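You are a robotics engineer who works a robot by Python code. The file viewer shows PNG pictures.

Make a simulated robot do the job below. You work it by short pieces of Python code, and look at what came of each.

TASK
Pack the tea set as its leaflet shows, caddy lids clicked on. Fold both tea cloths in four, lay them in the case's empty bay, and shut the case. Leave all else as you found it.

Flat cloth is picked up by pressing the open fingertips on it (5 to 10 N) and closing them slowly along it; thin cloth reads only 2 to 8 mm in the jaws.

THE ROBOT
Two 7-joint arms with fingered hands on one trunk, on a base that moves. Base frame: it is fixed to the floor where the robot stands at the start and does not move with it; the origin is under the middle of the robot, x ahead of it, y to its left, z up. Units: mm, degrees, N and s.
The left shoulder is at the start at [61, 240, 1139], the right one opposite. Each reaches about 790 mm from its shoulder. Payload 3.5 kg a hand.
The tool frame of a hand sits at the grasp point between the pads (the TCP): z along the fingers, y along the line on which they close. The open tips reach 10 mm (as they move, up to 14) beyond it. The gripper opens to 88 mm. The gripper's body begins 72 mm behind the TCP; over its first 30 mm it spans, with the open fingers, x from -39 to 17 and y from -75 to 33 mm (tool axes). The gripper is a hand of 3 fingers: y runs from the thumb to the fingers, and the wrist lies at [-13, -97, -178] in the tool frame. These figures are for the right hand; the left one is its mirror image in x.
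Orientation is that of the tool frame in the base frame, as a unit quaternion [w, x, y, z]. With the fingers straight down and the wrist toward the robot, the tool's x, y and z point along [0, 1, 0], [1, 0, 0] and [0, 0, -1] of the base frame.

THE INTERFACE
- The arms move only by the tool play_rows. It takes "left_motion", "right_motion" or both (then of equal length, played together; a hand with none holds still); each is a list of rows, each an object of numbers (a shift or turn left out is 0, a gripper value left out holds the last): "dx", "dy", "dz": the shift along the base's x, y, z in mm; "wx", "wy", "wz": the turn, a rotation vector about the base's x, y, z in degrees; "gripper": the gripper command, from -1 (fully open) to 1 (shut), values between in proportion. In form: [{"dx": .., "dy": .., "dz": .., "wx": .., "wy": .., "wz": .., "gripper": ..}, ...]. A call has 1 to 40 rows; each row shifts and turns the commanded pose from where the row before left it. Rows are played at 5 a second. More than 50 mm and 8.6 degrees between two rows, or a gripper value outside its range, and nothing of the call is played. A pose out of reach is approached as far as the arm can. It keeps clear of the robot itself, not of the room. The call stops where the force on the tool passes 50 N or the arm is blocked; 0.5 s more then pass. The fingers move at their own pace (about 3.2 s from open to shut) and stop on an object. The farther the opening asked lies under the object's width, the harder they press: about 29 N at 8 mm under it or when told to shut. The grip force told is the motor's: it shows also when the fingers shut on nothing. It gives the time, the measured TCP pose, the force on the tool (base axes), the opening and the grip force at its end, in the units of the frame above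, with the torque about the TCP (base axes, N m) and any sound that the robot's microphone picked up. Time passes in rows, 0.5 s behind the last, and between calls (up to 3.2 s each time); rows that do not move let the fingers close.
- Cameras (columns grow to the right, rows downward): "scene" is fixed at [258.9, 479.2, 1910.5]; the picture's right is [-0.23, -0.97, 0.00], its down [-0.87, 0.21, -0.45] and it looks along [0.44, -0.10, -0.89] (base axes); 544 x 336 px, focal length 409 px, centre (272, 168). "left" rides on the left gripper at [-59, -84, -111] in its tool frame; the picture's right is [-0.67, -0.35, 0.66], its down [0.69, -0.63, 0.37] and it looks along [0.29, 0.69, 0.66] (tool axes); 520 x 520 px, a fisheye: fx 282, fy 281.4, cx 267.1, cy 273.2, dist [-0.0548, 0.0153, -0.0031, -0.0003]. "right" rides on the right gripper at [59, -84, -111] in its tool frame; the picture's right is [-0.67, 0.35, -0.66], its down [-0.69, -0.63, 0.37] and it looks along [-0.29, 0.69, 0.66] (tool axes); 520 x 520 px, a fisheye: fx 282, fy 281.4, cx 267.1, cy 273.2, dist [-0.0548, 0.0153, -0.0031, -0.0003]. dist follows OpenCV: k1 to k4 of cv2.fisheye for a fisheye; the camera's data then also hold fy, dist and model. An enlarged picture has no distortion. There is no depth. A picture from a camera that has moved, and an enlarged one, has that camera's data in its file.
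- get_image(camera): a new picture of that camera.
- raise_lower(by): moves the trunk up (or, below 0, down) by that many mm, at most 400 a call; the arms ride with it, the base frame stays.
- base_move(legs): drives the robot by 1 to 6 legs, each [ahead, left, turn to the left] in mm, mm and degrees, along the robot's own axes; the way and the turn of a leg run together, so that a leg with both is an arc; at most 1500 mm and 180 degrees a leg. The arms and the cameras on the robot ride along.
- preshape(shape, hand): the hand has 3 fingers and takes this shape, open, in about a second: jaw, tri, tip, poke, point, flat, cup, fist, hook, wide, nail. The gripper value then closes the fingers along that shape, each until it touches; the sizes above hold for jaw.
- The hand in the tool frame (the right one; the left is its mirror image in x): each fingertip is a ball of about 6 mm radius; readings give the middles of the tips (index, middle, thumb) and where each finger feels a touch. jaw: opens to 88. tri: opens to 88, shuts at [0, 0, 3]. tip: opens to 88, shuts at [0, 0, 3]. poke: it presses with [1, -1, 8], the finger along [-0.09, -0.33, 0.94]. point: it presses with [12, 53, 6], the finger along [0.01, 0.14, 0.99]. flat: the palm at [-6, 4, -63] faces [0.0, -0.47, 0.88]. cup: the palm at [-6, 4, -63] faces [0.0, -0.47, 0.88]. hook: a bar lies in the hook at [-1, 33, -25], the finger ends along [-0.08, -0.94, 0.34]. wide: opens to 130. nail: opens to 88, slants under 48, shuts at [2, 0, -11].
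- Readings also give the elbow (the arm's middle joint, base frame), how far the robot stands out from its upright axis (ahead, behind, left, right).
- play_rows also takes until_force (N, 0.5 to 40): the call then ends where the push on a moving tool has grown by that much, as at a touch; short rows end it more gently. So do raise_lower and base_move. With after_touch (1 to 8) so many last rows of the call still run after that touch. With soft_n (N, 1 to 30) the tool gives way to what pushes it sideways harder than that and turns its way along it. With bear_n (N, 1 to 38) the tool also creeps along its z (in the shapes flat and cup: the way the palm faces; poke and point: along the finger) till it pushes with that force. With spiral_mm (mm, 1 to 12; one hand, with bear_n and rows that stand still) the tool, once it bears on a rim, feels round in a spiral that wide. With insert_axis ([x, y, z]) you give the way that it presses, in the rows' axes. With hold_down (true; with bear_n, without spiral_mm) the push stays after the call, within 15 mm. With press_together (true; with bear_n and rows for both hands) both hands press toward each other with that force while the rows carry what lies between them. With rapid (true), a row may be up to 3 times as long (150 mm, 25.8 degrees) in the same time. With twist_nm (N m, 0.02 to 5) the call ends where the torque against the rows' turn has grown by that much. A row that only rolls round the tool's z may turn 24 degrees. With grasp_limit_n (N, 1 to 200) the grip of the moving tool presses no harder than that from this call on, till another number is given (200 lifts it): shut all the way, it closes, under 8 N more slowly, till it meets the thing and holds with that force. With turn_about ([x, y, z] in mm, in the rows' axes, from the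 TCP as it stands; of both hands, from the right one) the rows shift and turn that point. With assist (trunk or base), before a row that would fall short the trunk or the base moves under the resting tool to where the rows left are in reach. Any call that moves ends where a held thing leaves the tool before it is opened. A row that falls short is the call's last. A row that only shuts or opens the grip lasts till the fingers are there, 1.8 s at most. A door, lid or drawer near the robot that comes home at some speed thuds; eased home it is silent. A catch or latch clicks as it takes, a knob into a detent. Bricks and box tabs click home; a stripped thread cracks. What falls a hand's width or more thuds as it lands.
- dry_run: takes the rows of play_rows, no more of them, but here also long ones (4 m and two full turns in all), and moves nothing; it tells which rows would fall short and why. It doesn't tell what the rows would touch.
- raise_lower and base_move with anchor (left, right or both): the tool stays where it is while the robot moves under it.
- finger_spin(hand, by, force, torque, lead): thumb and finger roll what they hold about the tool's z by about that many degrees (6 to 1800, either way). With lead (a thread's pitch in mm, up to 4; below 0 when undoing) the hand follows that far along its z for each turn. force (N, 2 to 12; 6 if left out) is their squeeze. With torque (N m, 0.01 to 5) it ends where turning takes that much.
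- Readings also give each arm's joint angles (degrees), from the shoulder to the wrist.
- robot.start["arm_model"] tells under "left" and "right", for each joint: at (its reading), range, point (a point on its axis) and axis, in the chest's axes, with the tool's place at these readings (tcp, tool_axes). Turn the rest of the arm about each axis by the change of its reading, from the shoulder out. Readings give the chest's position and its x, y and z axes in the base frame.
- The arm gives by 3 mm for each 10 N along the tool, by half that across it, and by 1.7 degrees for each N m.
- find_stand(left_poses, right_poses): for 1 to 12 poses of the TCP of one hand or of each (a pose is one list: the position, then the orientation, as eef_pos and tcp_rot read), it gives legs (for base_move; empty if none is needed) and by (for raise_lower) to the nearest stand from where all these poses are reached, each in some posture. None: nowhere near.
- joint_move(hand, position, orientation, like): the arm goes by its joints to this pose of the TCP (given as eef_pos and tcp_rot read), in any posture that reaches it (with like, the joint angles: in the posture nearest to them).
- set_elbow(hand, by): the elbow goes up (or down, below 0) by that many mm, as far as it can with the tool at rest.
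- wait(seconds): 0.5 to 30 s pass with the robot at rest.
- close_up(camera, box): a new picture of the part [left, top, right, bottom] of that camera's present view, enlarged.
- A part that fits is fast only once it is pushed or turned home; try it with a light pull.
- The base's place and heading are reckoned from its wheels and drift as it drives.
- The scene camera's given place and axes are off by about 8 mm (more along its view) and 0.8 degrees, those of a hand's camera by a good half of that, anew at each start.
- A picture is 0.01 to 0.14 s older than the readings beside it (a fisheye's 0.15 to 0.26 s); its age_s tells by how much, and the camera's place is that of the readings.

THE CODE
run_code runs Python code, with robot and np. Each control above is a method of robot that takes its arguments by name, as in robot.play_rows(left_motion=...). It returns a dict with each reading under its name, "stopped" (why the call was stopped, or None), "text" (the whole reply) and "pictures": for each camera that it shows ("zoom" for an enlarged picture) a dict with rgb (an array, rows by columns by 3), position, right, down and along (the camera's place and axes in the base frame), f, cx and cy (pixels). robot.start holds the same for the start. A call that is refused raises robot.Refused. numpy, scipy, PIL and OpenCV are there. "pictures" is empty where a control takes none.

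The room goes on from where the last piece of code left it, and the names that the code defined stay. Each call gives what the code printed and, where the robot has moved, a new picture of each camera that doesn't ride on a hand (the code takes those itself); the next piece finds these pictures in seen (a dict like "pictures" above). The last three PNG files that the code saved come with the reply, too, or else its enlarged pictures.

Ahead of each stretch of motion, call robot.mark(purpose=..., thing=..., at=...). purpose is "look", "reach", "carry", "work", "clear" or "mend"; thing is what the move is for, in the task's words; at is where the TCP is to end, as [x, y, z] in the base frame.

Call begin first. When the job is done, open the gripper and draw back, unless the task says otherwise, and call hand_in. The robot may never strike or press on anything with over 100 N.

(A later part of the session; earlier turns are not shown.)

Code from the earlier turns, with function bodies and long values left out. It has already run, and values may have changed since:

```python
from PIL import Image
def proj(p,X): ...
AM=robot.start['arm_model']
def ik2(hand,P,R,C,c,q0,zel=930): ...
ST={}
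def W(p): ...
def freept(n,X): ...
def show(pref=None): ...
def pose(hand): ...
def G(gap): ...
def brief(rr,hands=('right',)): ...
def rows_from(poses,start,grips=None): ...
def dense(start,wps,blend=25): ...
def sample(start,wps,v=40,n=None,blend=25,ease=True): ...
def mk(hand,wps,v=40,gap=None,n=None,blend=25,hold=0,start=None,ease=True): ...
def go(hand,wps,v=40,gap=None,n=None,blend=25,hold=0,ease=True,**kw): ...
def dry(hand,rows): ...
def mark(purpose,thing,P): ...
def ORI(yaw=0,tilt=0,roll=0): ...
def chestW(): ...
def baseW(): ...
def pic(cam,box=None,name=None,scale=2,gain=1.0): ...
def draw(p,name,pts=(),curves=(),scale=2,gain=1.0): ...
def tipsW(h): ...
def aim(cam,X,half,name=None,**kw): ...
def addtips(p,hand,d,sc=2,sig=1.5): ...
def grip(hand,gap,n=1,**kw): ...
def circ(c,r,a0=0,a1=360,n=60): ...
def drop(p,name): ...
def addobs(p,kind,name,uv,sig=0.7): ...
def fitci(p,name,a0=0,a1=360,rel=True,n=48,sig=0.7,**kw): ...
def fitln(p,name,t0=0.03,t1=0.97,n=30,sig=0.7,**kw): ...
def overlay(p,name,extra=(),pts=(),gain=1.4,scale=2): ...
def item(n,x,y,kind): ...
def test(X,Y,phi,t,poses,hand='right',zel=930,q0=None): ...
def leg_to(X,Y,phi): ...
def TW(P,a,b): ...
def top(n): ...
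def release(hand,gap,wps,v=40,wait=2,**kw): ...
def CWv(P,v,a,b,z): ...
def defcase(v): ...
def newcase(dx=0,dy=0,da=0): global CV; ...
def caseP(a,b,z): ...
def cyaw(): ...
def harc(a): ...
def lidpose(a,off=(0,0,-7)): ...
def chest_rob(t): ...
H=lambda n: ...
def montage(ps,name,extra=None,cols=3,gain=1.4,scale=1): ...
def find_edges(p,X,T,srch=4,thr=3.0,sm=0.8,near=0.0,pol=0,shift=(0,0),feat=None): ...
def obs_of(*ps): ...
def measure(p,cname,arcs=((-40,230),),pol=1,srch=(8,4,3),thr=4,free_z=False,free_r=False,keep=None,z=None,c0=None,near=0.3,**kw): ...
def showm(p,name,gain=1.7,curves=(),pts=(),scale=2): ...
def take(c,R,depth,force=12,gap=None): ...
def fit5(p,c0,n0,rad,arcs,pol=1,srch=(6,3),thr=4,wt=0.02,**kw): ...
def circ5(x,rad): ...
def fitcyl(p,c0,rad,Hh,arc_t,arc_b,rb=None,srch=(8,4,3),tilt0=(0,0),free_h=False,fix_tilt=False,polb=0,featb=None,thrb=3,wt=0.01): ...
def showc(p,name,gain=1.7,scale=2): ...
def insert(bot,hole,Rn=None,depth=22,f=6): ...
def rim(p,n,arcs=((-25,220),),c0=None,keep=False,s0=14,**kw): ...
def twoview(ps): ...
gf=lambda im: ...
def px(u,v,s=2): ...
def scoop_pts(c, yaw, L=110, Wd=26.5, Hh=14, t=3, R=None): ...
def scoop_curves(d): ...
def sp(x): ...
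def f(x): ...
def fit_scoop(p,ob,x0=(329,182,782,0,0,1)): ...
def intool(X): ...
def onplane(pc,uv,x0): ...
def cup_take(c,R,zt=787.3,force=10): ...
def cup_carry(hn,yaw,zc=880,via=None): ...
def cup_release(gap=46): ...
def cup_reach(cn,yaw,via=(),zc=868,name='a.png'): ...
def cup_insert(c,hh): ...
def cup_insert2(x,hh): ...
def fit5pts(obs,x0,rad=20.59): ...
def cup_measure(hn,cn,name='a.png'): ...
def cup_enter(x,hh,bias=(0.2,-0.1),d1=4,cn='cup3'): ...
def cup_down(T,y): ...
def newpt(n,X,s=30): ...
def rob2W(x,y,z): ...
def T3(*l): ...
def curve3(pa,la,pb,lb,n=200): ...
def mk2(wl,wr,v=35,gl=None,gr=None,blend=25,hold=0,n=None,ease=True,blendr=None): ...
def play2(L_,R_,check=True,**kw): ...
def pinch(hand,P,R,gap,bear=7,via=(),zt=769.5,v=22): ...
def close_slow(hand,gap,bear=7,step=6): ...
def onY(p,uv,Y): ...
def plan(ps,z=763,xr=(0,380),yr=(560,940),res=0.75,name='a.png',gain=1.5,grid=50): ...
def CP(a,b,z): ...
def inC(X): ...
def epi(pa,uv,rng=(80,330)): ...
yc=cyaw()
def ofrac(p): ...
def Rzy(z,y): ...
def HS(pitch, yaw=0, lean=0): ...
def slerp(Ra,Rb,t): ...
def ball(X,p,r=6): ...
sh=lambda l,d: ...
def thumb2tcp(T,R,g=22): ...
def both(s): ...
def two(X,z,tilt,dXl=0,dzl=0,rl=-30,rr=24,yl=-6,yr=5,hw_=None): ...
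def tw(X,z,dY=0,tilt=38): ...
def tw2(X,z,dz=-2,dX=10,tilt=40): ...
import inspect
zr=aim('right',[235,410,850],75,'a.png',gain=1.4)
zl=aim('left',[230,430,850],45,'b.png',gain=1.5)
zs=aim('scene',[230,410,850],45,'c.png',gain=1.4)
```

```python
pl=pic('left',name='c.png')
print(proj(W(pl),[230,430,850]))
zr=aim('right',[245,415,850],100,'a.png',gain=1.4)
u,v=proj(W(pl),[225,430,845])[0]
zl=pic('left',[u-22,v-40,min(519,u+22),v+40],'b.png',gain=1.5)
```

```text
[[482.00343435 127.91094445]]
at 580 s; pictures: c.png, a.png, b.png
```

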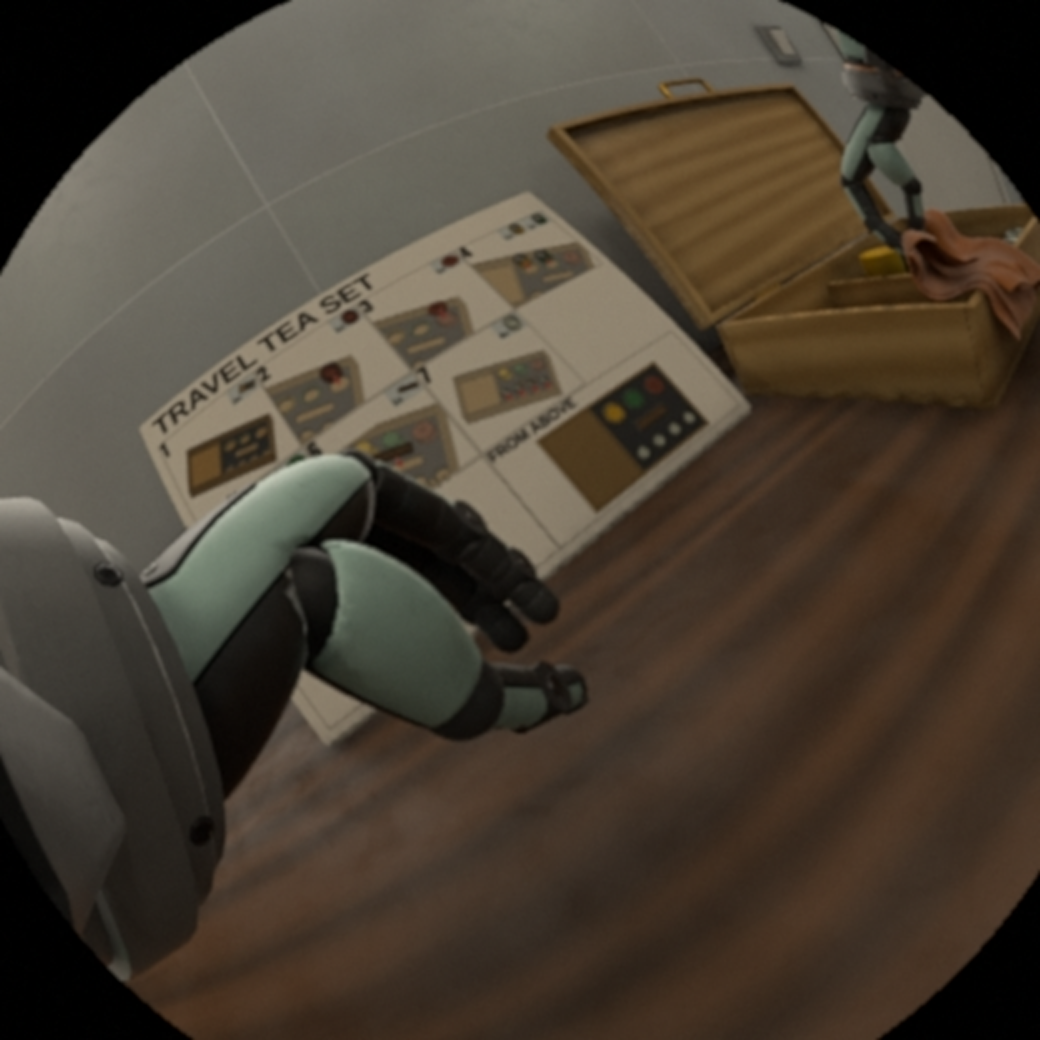

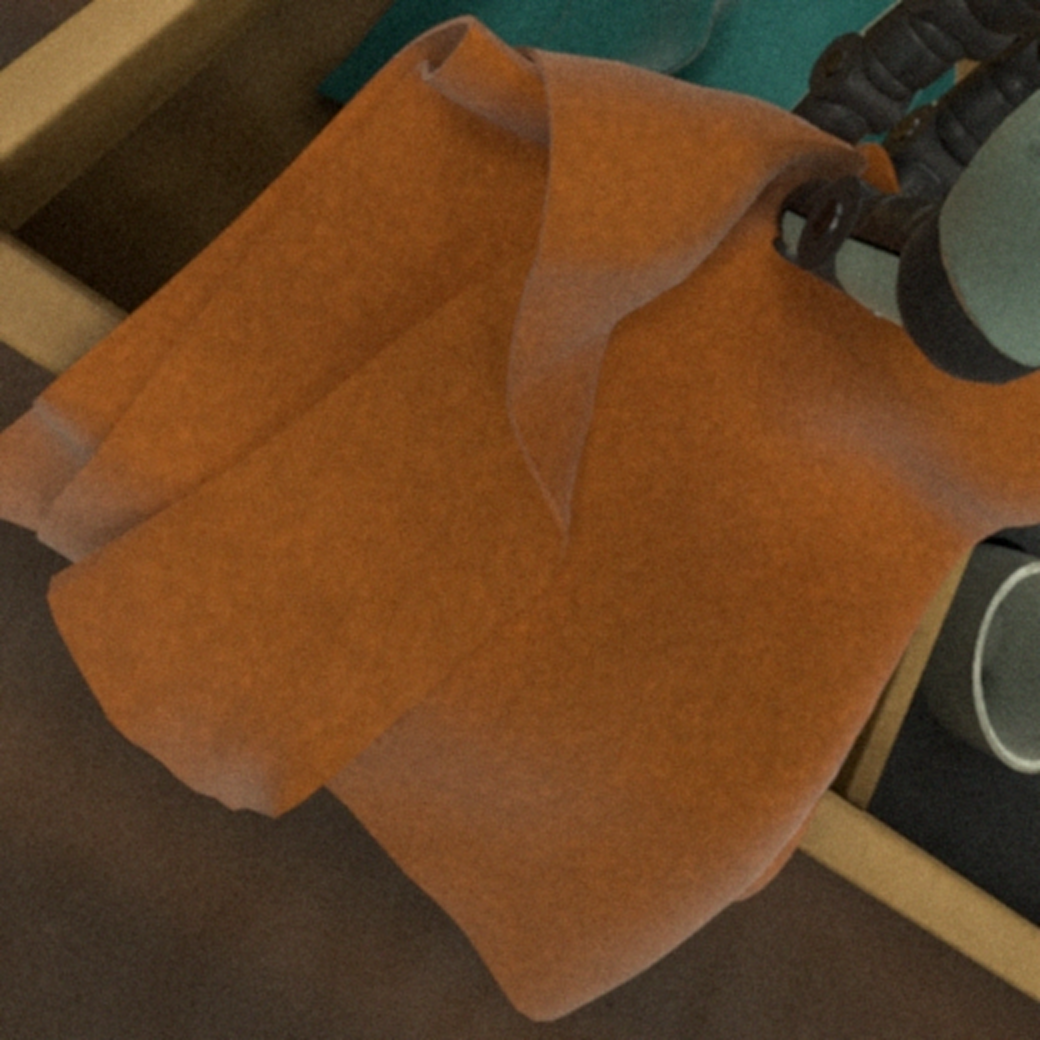

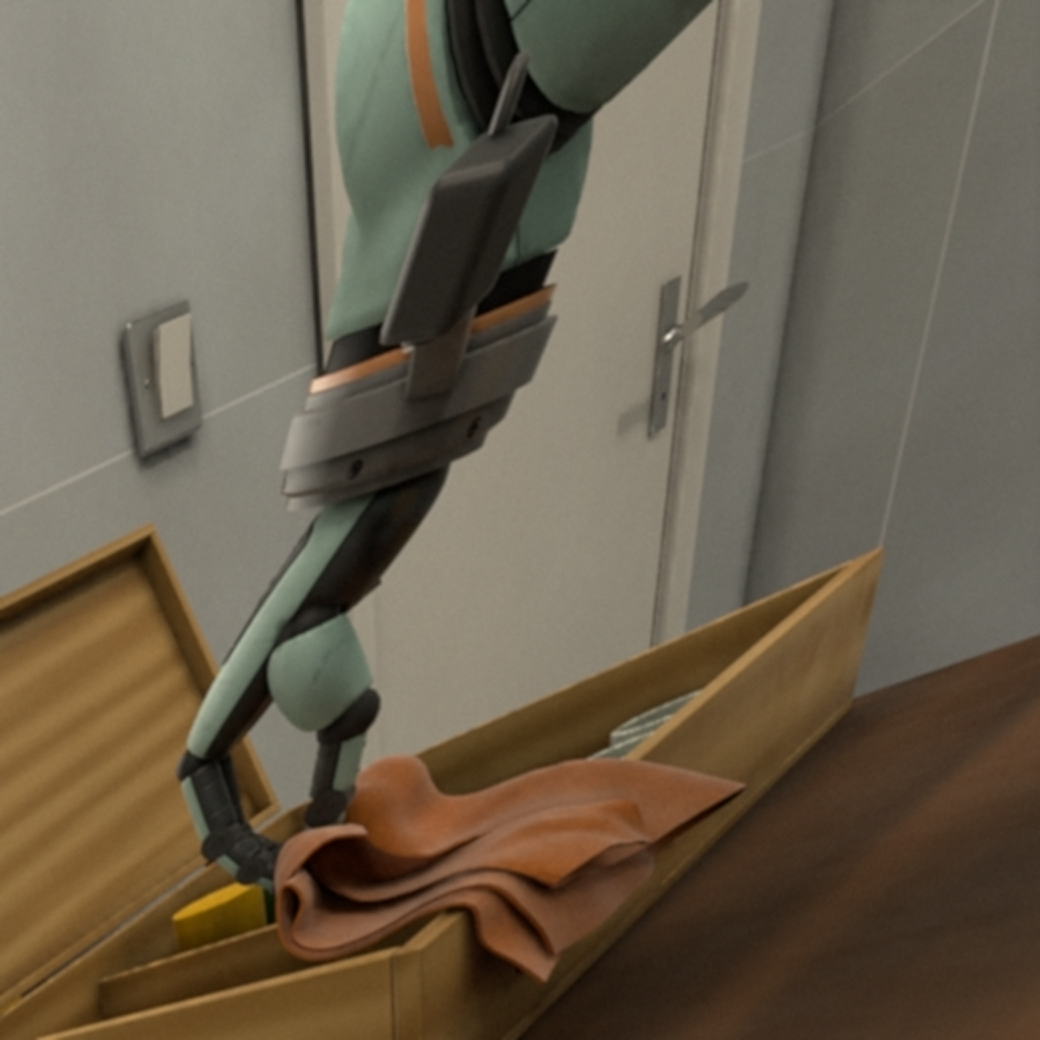

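```python
im=Image.open('b.png').crop((230,700,790,1020)).resize((1400,800),Image.LANCZOS); im.save('c.png')
pts={'apex':[(zr,(567,535)),(zs,(552,372))],
'bend':[(zr,(560,570)),(zs,(579,380))],
'A':[(zr,(277,817)),(zs,(623,586))],
'stripfold end':[(zr,(50,590)),(zs,(458,618)),(zl,(558,887))],
'hood mid edge':[(zr,(615,325)),(zs,(455,297))],
'foldcorner top':[(zr,(540,1020)),(zs,(873,475)),(zl,(745,787))],
'inner apex':[(zr,(468,18)),(zl,(280,890))],
}
for k,l in pts.items():
    X,e=T3(*l); print(k,X.round(1),np.round(e,1))
print(tipsW('right'))
```

```text
apex [223.2 411.7 853.2] [2.2 2.2]
bend [220.3 406.5 846.1] [1.8 1.8]
A [181.5 414.3 825.5] [5.2 5.2]
stripfold end [190.6 451.5 827.4] [2.6 2.5 0.6]
hood mid edge [245.6 423.8 859. ] [0.7 0.7]
foldcorner top [177.1 357.  817.4] [0.7 2.  1.4]
inner apex [262.9 464.1 859.8] [0.5 0.5]
[array([284.81835886, 415.37242286, 852.64125104]), array([284.31041833, 398.37000309, 854.86829358]), array([275.52740725, 407.29545861, 857.73446875])]
at 580 s; pictures: c.png
```

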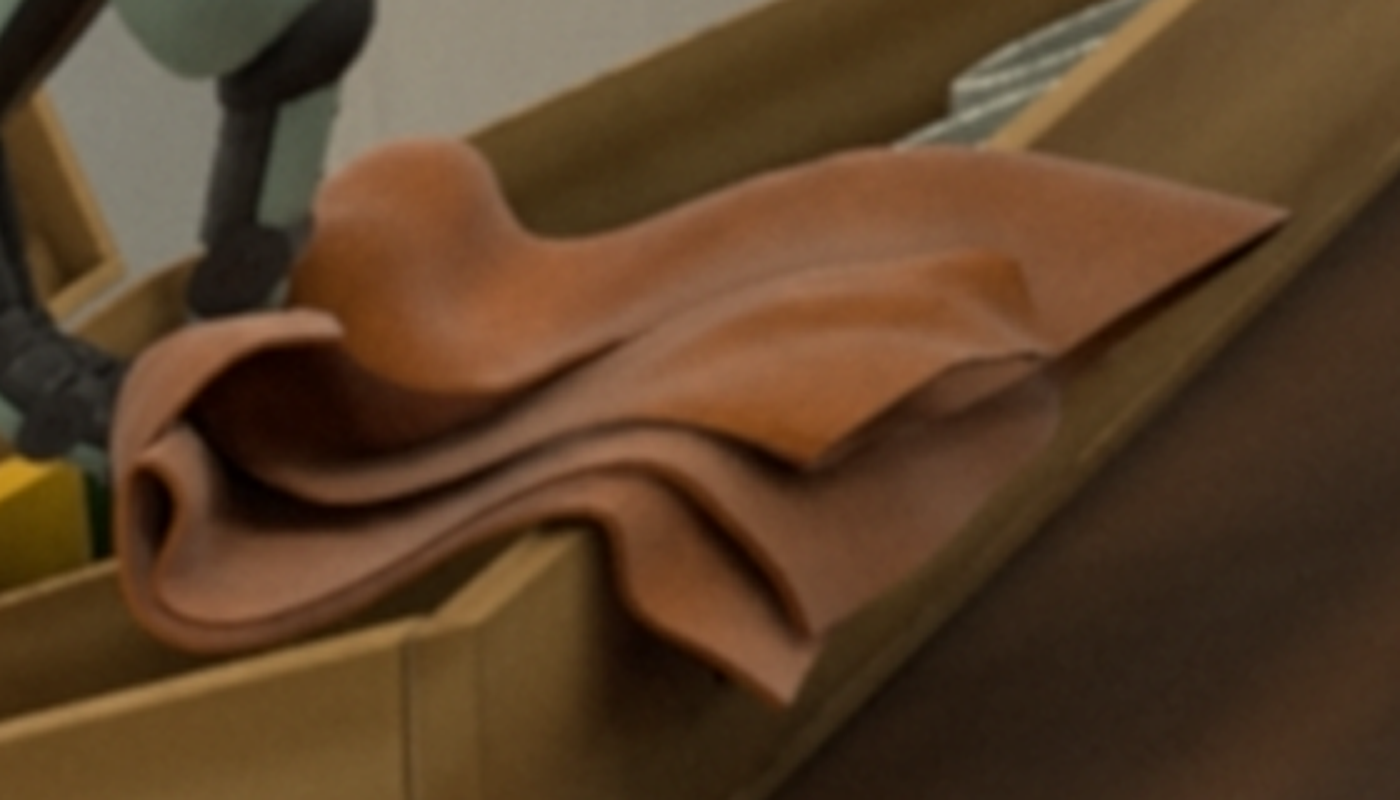

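```python
def handpts(hand,P,R,g):
    s=1 if hand=='right' else -1
    out=[]
    def seg(a,b,r0,r1,n=5):
        for t in np.linspace(0,1,n): out.append((np.array(a)*(1-t)+np.array(b)*t,r0*(1-t)+r1*t))
    for x in (6,-10):
        seg((x*s,g/2+6,3),(x*s,g/2+26,-12),6,9); seg((x*s,g/2+26,-12),(x*s,44,-42),9,11); seg((x*s,44,-42),(x*s,0,-100),11,14)
    seg((0,-g/2-6,3),(0,-g/2-20,-30),6,10); seg((0,-g/2-20,-30),(0,-12,-58),10,19); seg((0,-12,-58),(0,-20,-90),19,20)
    seg((-11*s,-45,-110),(-13*s,-97,-178),44,44); seg((59*s,-84,-111),(15*s,-95,-165),22,12)
    return np.array([np.array(P)+R@a for a,r in out]),np.array([r for a,r in out])
def clear2(PL,RL,gl,PR,RR,gr):
    a,ra=handpts('left',PL,RL,gl); b,rb=handpts('right',PR,RR,gr)
    d=np.linalg.norm(a[:,None]-b[None],axis=2)-ra[:,None]-rb[None]; i,j=np.unravel_index(d.argmin(),d.shape)
    return round(d.min(),1),a[i].round(),b[j].round()
PR=np.array([278,407,857.])
for tl in (-12,-25,-35):
  for yaw,ti,ro in ((-60,10,-25),(-75,10,-25),(-90,10,-25),(-75,10,-35)):
    print(tl,yaw,ti,ro,clear2([230,416,853],ORI(yaw,ti,ro),32,PR,ORI(yc,tl),5))
print(ORI(-75,10,-25).round(2))
Rl=ORI(-72,10,-25)
L_,R_=mk2([([195,600,905],slerp(pose('left')[1],Rl,0.6)),([205,440,900],Rl)],[(PR,ORI(yc,-32))],v=40,gl=32)
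print(len(L_)); print(robot.dry_run(left_motion=L_,right_motion=R_)['text'])
```

```text
-12 -60 10 -25 (np.float64(-21.5), array([271., 411., 905.]), array([270., 407., 904.]))
-12 -75 10 -25 (np.float64(-20.2), array([271., 415., 916.]), array([278., 407., 916.]))
-12 -90 10 -25 (np.float64(-22.0), array([269., 405., 916.]), array([278., 407., 916.]))
-12 -75 10 -35 (np.float64(-19.0), array([281., 417., 908.]), array([278., 407., 916.]))
-25 -60 10 -25 (np.float64(-15.1), array([271., 411., 905.]), array([281., 407., 904.]))
-25 -75 10 -25 (np.float64(-12.7), array([268., 401., 905.]), array([276., 407., 899.]))
-25 -90 10 -25 (np.float64(-11.2), array([275., 418., 927.]), array([293., 407., 923.]))
-25 -75 10 -35 (np.float64(-19.0), array([276., 402., 899.]), array([276., 407., 899.]))
-35 -60 10 -25 (np.float64(-9.9), array([272., 397., 894.]), array([277., 407., 894.]))
-35 -75 10 -25 (np.float64(-6.9), array([268., 401., 905.]), array([277., 407., 894.]))
-35 -90 10 -25 (np.float64(-9.5), array([294., 492., 951.]), array([272., 466., 996.]))
-35 -75 10 -35 (np.float64(-15.2), array([276., 402., 899.]), array([283., 407., 899.]))
[[ 0.89  0.25 -0.37]
 [ 0.16 -0.95 -0.26]
 [-0.42  0.17 -0.89]]
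11
every row is in reach
left fingertips at the last pose, as now bent (base frame): [[549.0, 388.0, 902.0], [560.0, 394.0, 896.0], [539.0, 414.0, 895.0]]
right fingertips at the last pose, as now bent (base frame): [[628.0, 397.0, 851.0], [632.0, 380.0, 854.0], [623.0, 388.0, 859.0]]
at 580 s; pictures: scene
```

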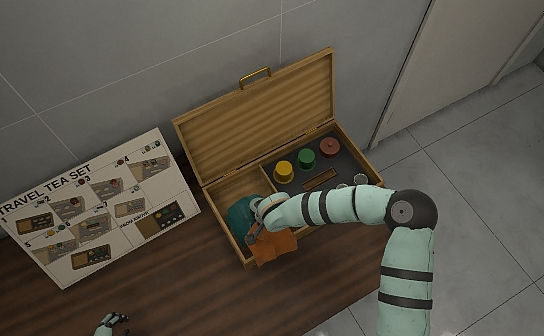

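```python
for tl in (-12,-25,-32):
  for yaw,ti,ro in ((-60,10,25),(-75,10,25),(-90,10,25),(-75,10,35),(-60,20,30),(-45,25,20)):
    print(tl,yaw,ti,ro,clear2([230,416,853],ORI(yaw,ti,ro),32,PR,ORI(yc,tl),5)[0], clear2([225,480,860],ORI(yaw,ti+30,ro),5,PR,ORI(yc,tl),5)[0])
Cc,cc=chestW()
q0=ST['left_joint angles']; print(q0)
for P,R in (([230,416,853],ORI(-70,10,25)),([225,480,860],ORI(-70,40,25)),([230,416,853],ORI(-85,0,25)),([230,416,853],ORI(-55,15,25))):
    q,e,a,el=ik2('left',P,R,Cc,cc,q0); print(q.round(),e.round(1),el.round())
print(AM['left']['range'])
Rl=ORI(-70,10,25)
L_,R_=mk2([([195,600,905],slerp(pose('left')[1],Rl,0.6)),([205,440,900],Rl)],[(PR,ORI(yc,-30))],v=40,gl=32)
print(len(L_)); print(robot.dry_run(left_motion=L_,right_motion=R_)['text'])
```

```text
-12 -60 10 25 -3.1 28.9
-12 -75 10 25 -13.4 29.7
-12 -90 10 25 -21.2 30.0
-12 -75 10 35 4.5 31.4
-12 -60 20 30 4.3 31.1
-12 -45 25 20 -6.0 32.2
-25 -60 10 25 7.5 44.4
-25 -75 10 25 13.1 45.4
-25 -90 10 25 5.7 46.3
-25 -75 10 35 13.6 49.4
-25 -60 20 30 7.9 48.6
-25 -45 25 20 -1.2 48.7
-32 -60 10 25 8.0 53.9
-32 -75 10 25 13.3 55.2
-32 -90 10 25 19.4 56.4
-32 -75 10 35 13.7 58.0
-32 -60 20 30 9.0 58.7
-32 -45 25 20 1.7 58.8
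[22.1, 67.9, -27.9, 129.4, 40.4, -40.6, 68.8]
[ 88.   9. -76.  83.  47. -64.  49.] 0.0 [ 106.  796. 1026.]
[ 63.  24. -70. 103.  -4. -45.  66.] 0.0 [ 64. 913. 930.]
[ 91.   8. -75.  76.  67. -59.  19.] 0.0 [ 109.  789. 1044.]
[ 85.   4. -76.  83.  38. -79.  70.] 0.0 [  95.  778. 1007.]
[[-66.0, 170.0], [-23.0, 147.0], [-147.0, 147.0], [2.0, 144.0], [-164.0, 164.0], [-164.0, 164.0], [-172.0, 172.0]]
11
every row is in reach
left fingertips at the last pose, as now bent (base frame): [[552.0, 389.0, 898.0], [562.0, 397.0, 904.0], [540.0, 415.0, 895.0]]
right fingertips at the last pose, as now bent (base frame): [[629.0, 397.0, 851.0], [632.0, 380.0, 854.0], [623.0, 388.0, 859.0]]
at 580 s; pictures: scene
```

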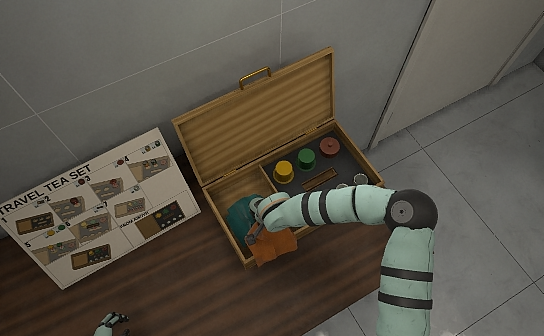

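```python
Rl=ORI(-78,8,25)
wl=[([190,600,900],slerp(pose('left')[1],Rl,0.7)),([207,432,892],Rl)]
L_,R_=mk2(wl,[(PR,ORI(yc,-30))],v=38,gl=32,blend=60)
ps=sample(pose('left'),wl,38,len(L_),60,True)
print([clear2(p,R,32,PR,ORI(yc,-12-18*(i+1)/len(ps)),5)[0] for i,(p,R) in enumerate(ps)])
mark('mend','orange tea cloth (turn its flipped edge back)',[207,432,892])
r=play2(L_,R_,until_force=None) if False else play2(L_,R_)
zr=aim('right',[240,415,850],100,'a.png',gain=1.4)
zl=aim('left',[228,420,850],80,'b.png',gain=1.5)
zs=aim('scene',[230,410,850],45,'c.png',gain=1.4)
```

```text
[np.float64(309.2), np.float64(273.1), np.float64(236.6), np.float64(200.5), np.float64(165.5), np.float64(132.2), np.float64(101.0), np.float64(72.5), np.float64(45.5), np.float64(32.1), np.float64(36.4), np.float64(37.3), np.float64(36.1)]
t=583.4 stop=None
 left: W[206.7 430.7 891.9] rot[ 25.   -7.9 -77.9] F[ 1.8  0.7 -0.9] gap 30.2 grip 0.1 elbow [ 107.  820. 1012.] q[84, 12, -66, 93, 56, -72, 36]
 right: W[277.9 406.5 857.7] rot[ 0.5 29.9  1.3] F[-1.8 -0.2 -0.9] gap 5.6 grip 20.0 elbow [  72.  248. 1200.] q[113, 59, -118, 89, 124, -63, 60]
  > left joints allow a turn about the tool's z of: [90.0, -70.0]
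  > right joints allow a turn about the tool's z of: [90.0, -90.0]
at 583 s; pictures: scene, a.png, b.png, c.png
```

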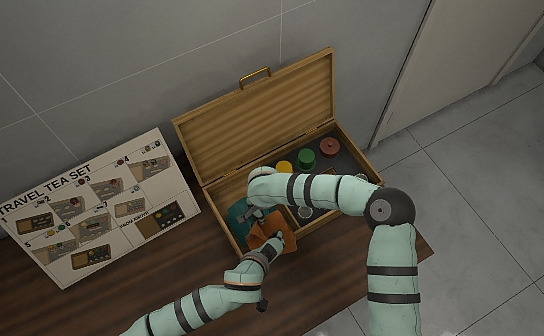

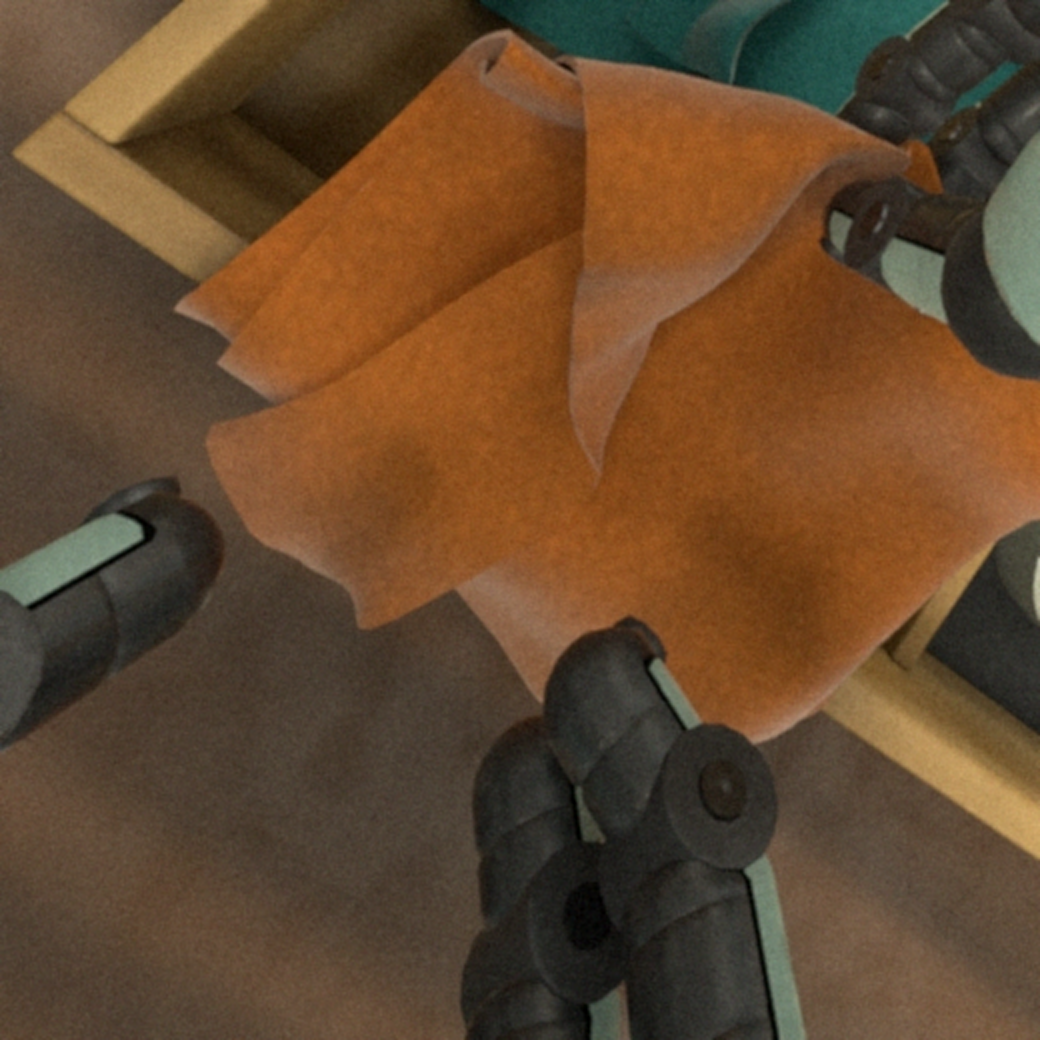

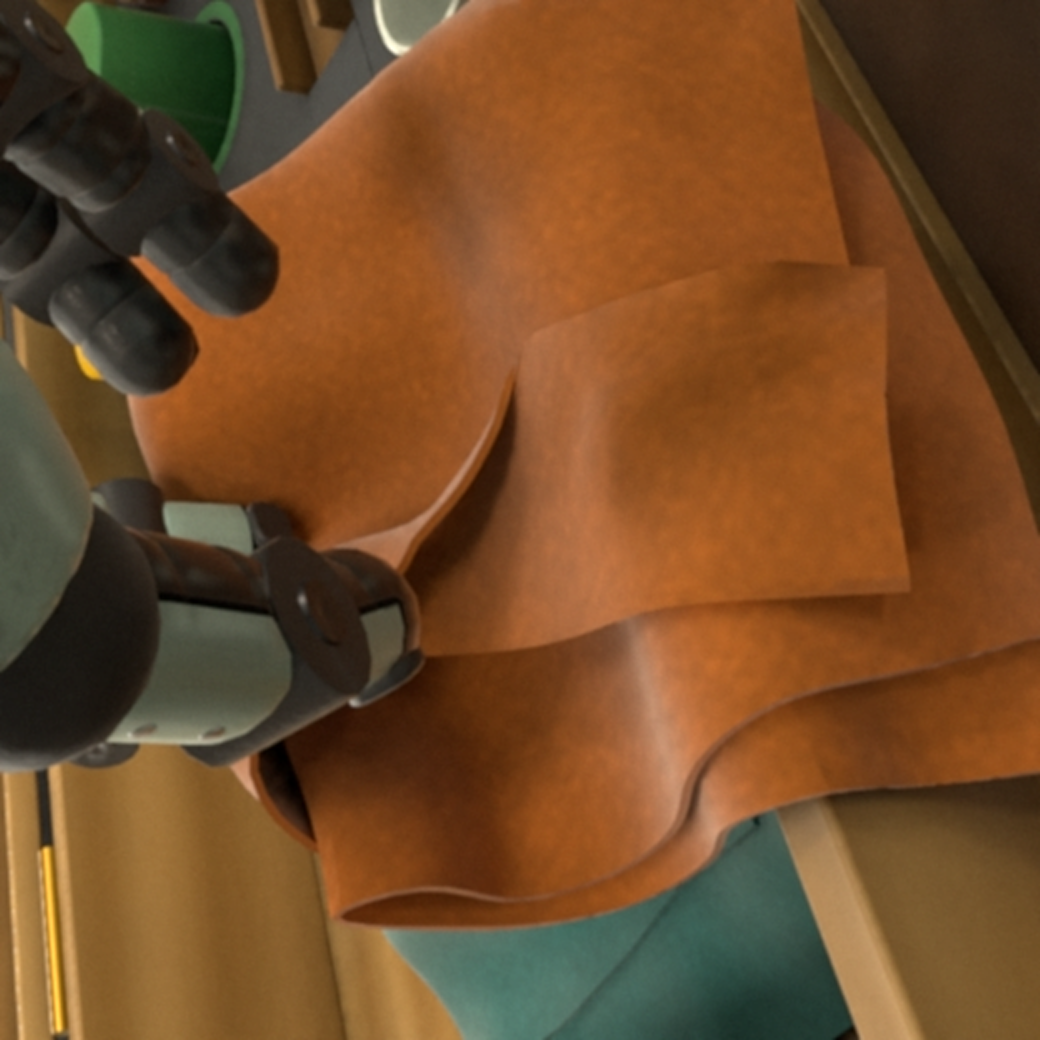

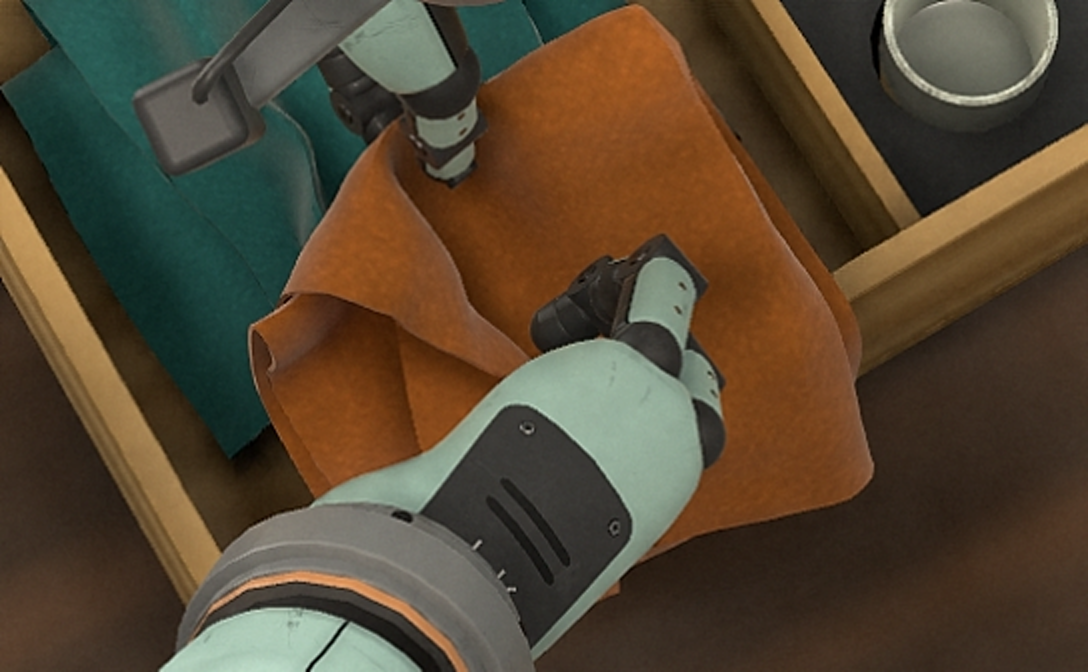

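```python
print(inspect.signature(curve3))
pts={'apex':[(zr,(598,478)),(zl,(518,362))],
'A':[(zr,(365,630)),(zl,(885,268))],
'stripfold end':[(zr,(208,432)),(zl,(909,590))],
'hood mid edge':[(zr,(660,322)),(zs,(470,300))],
'hood rim kink':[(zr,(582,268)),(zl,(410,545)),(zs,(394,320))],
'inner apex':[(zr,(507,32)),(zl,(340,920))],
'L1 edge meets':[(zr,(457,590)),(zl,(850,266))],
}
for k,l in pts.items():
    X,e=T3(*l); print(k,X.round(1),np.round(e,1))
try:
    print(curve3(zr,[(598,478),(572,410),(572,345),(582,268),(584,180),(580,70)],zl,[(518,362),(500,415),(465,470),(412,535),(400,575)]))
except Exception as ex: print(ex)
print(tipsW('left'))
```

```text
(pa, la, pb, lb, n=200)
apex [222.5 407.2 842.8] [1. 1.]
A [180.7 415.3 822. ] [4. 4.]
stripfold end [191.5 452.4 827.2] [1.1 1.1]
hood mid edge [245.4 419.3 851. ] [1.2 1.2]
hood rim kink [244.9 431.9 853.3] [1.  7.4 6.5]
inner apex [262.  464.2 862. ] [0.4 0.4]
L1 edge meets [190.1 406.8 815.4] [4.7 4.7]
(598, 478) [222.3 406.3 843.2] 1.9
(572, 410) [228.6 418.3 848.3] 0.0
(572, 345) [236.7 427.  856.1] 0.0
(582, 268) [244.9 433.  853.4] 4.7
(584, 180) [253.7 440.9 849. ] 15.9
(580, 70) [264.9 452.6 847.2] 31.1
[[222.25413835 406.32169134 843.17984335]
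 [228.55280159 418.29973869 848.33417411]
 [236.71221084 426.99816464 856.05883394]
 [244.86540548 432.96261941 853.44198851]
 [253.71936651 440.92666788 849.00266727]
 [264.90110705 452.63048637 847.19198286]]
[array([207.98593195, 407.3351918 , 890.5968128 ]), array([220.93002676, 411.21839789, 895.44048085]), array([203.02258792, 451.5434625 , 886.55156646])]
at 583 s; pictures: none, as the robot has not moved
```

```python
c=curve3(zr,[(280,402),(340,372),(400,335),(450,300),(500,270),(545,245),(578,232)],zl,[(909,590),(780,598),(680,606),(630,617),(560,640),(480,653),(420,656)])
c=curve3(zl,[(530,338),(600,310),(680,280),(760,262),(850,266)],zr,[(598,478),(585,505),(540,540),(457,590),(365,630)])
for yaw,ti,ro in ((-70,0,18),(-75,0,20),(-65,0,20),(-70,0,22)):
    print(yaw,ti,ro,clear2([233,418,843],ORI(yaw,ti,ro),30,*pose('right'),5))
print(tipsW('right'))
```

```text
(280, 402) [215.3 451.1 869.8] 0.0
(340, 372) [220.9 448.6 868.6] 0.3
(400, 335) [226.9 446.2 864.8] 0.2
(450, 300) [232.2 444.  859.1] 0.0
(500, 270) [238.2 441.5 855.5] 0.0
(545, 245) [244.  439.1 853.5] 0.0
(578, 232) [248.  436.6 851.4] 0.8
(530, 338) [221.  405.2 840.7] 0.0
(600, 310) [218.4 401.3 829.8] 0.0
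(680, 280) [215.5 396.7 816.6] 0.2
(760, 262) [185.9 417.  834.7] 1.9
(850, 266) [183.  418.3 824.4] 6.2
-70 0 18 (np.float64(11.3), array([251., 392., 850.]), array([269., 406., 859.]))
-75 0 20 (np.float64(12.9), array([186., 466., 966.]), array([259., 464., 996.]))
-65 0 20 (np.float64(8.8), array([253., 393., 851.]), array([269., 406., 859.]))
-70 0 22 (np.float64(11.4), array([250., 397., 847.]), array([269., 406., 859.]))
[array([283.79050532, 414.63439932, 851.98530943]), array([282.96618394, 397.906648  , 853.31678601]), array([275.55320338, 406.83473068, 858.82651004])]
at 583 s; pictures: none, as the robot has not moved
```

```python
Rg=ORI(-72,0,19)
mark('mend','orange tea cloth (pinch its flipped edge)',[231,419,844])
r=go('left',[([225,420,868],Rg),([231,419,844],Rg)],v=14,blend=15,until_force=5)
zr=aim('right',[240,415,850],100,'a.png',gain=1.4)
zl=aim('left',[228,420,845],65,'b.png',gain=1.5)
zs=aim('scene',[230,410,850],45,'c.png',gain=1.4)
print(tipsW('left'))
```

```text
t=586.5 stop=None
 left: W[231.2 419.  844.3] rot[ 19.2  -0.1 -72.4] F[ 0.5 -0.1 -0.2] gap 30.2 grip 0.0 elbow [  97.  780. 1012.] q[86, 4, -67, 75, 63, -71, 31]
  > left joints allow a turn about the tool's z of: [30.0, -60.0]
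[array([234.1983898 , 396.07784352, 840.26611585]), array([247.32189027, 400.67564798, 843.83317762]), array([225.15614099, 439.79555815, 841.80532478])]
at 587 s; pictures: scene, a.png, b.png, c.png
```

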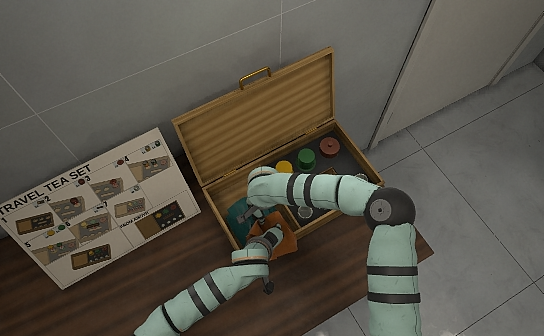

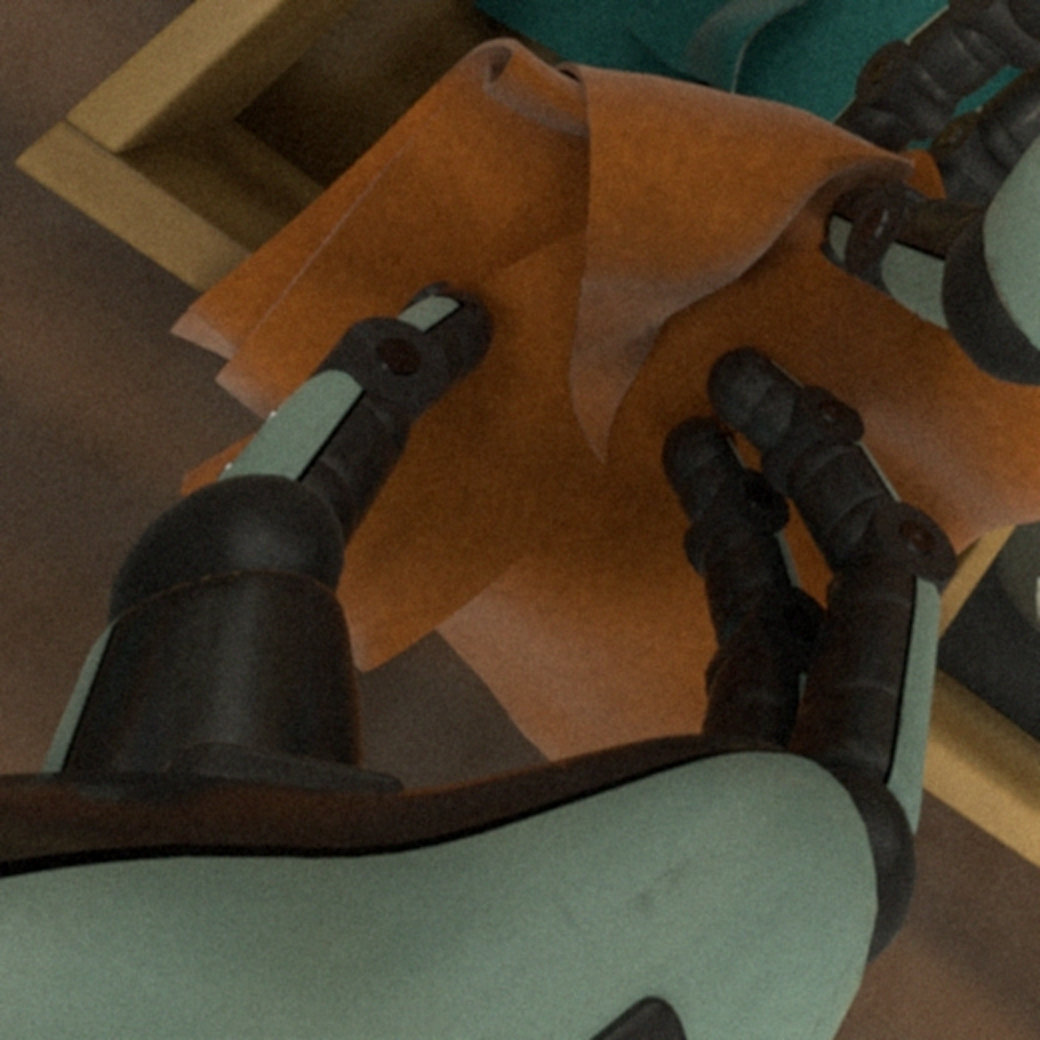

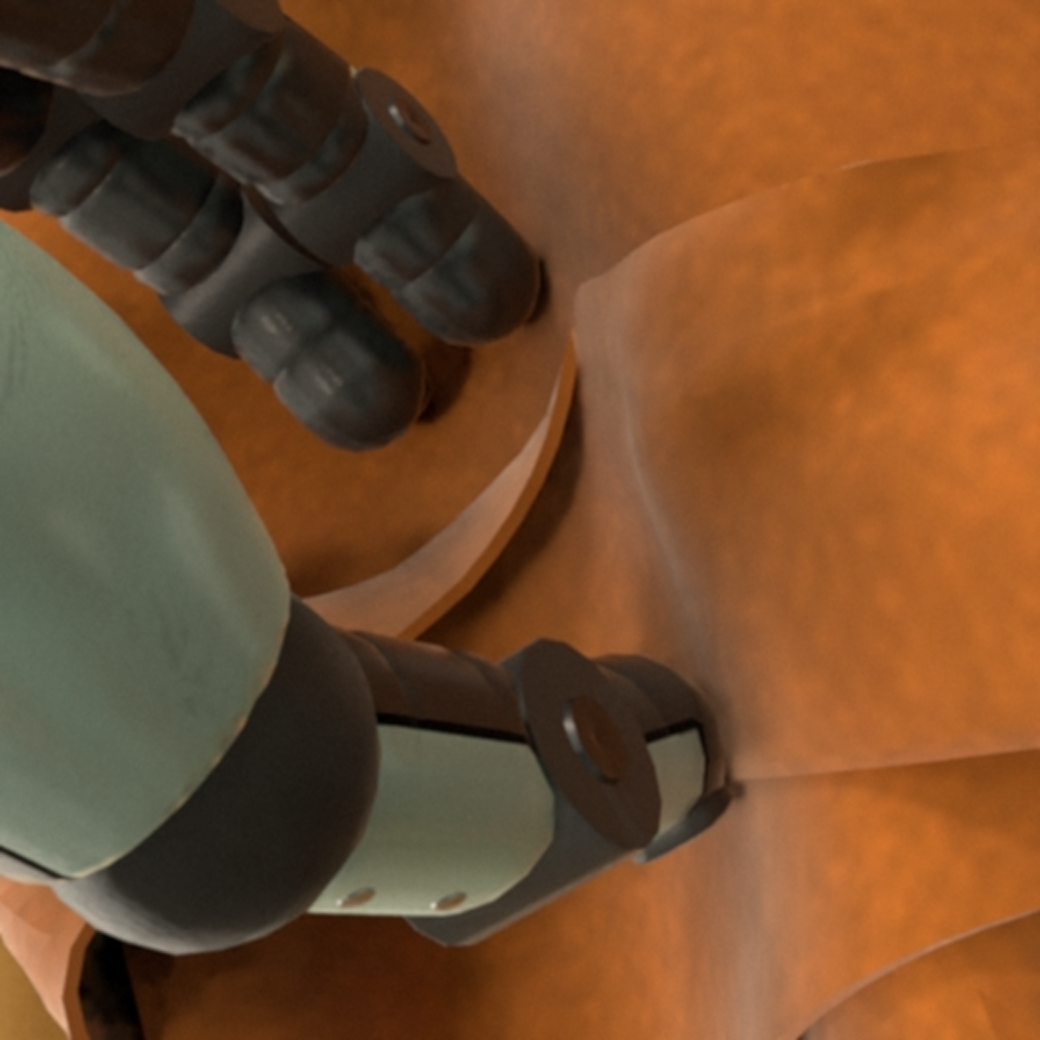

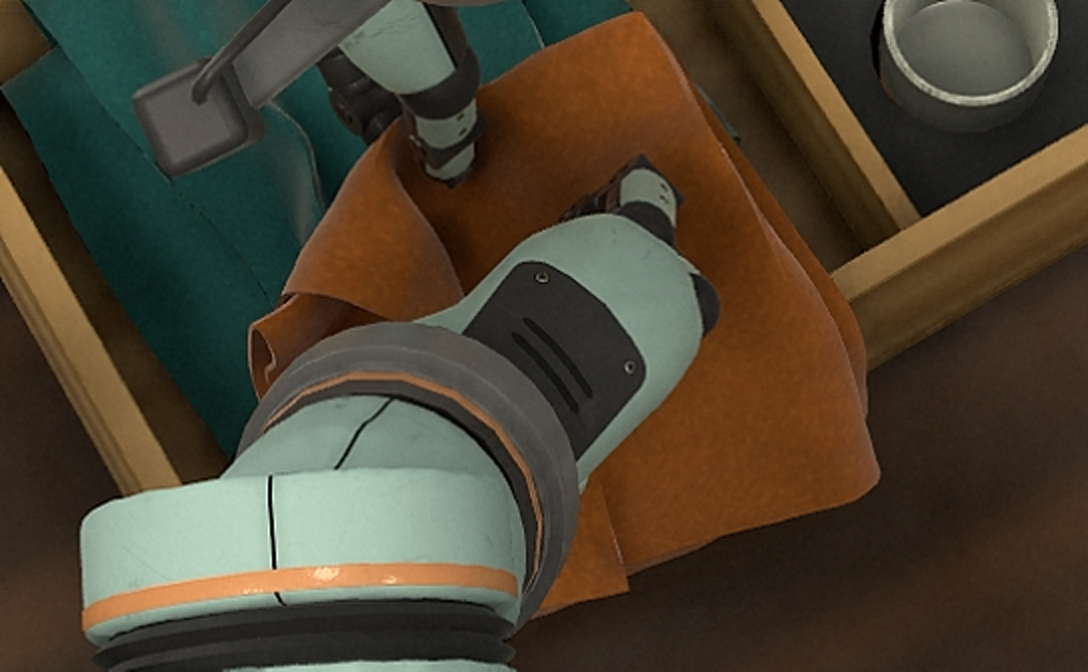

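```python
rows=[dict(gripper=G(g)) for g in (24,18,12,6)]+[dict(gripper=1),{},{}]
r=brief(robot.play_rows(left_motion=rows,grasp_limit_n=7),('left',))
zr=aim('right',[240,415,850],100,'a.png',gain=1.6)
zl=aim('left',[228,420,845],65,'b.png',gain=1.5)
print(tipsW('left'))
```

```text
t=588.6 stop=None
 left: W[231.9 420.  843.9] rot[ 19.2  -0.1 -72.4] F[ 0.4 -0.4 -0.1] gap 13.2 grip 6.9 elbow [  98.  781. 1012.] q[86, 5, -67, 75, 63, -71, 31]
  > left_mean force: [0.53, -0.35, -0.16]
  > right_mean force: [-1.87, -0.62, -0.92]
  > left joints allow a turn about the tool's z of: [30.0, -60.0]
[array([230.53870299, 409.74499138, 841.01083651]), array([244.36082607, 411.52176821, 844.51682819]), array([229.43308229, 423.56307398, 843.24426351])]
at 589 s; pictures: scene, a.png, b.png
```

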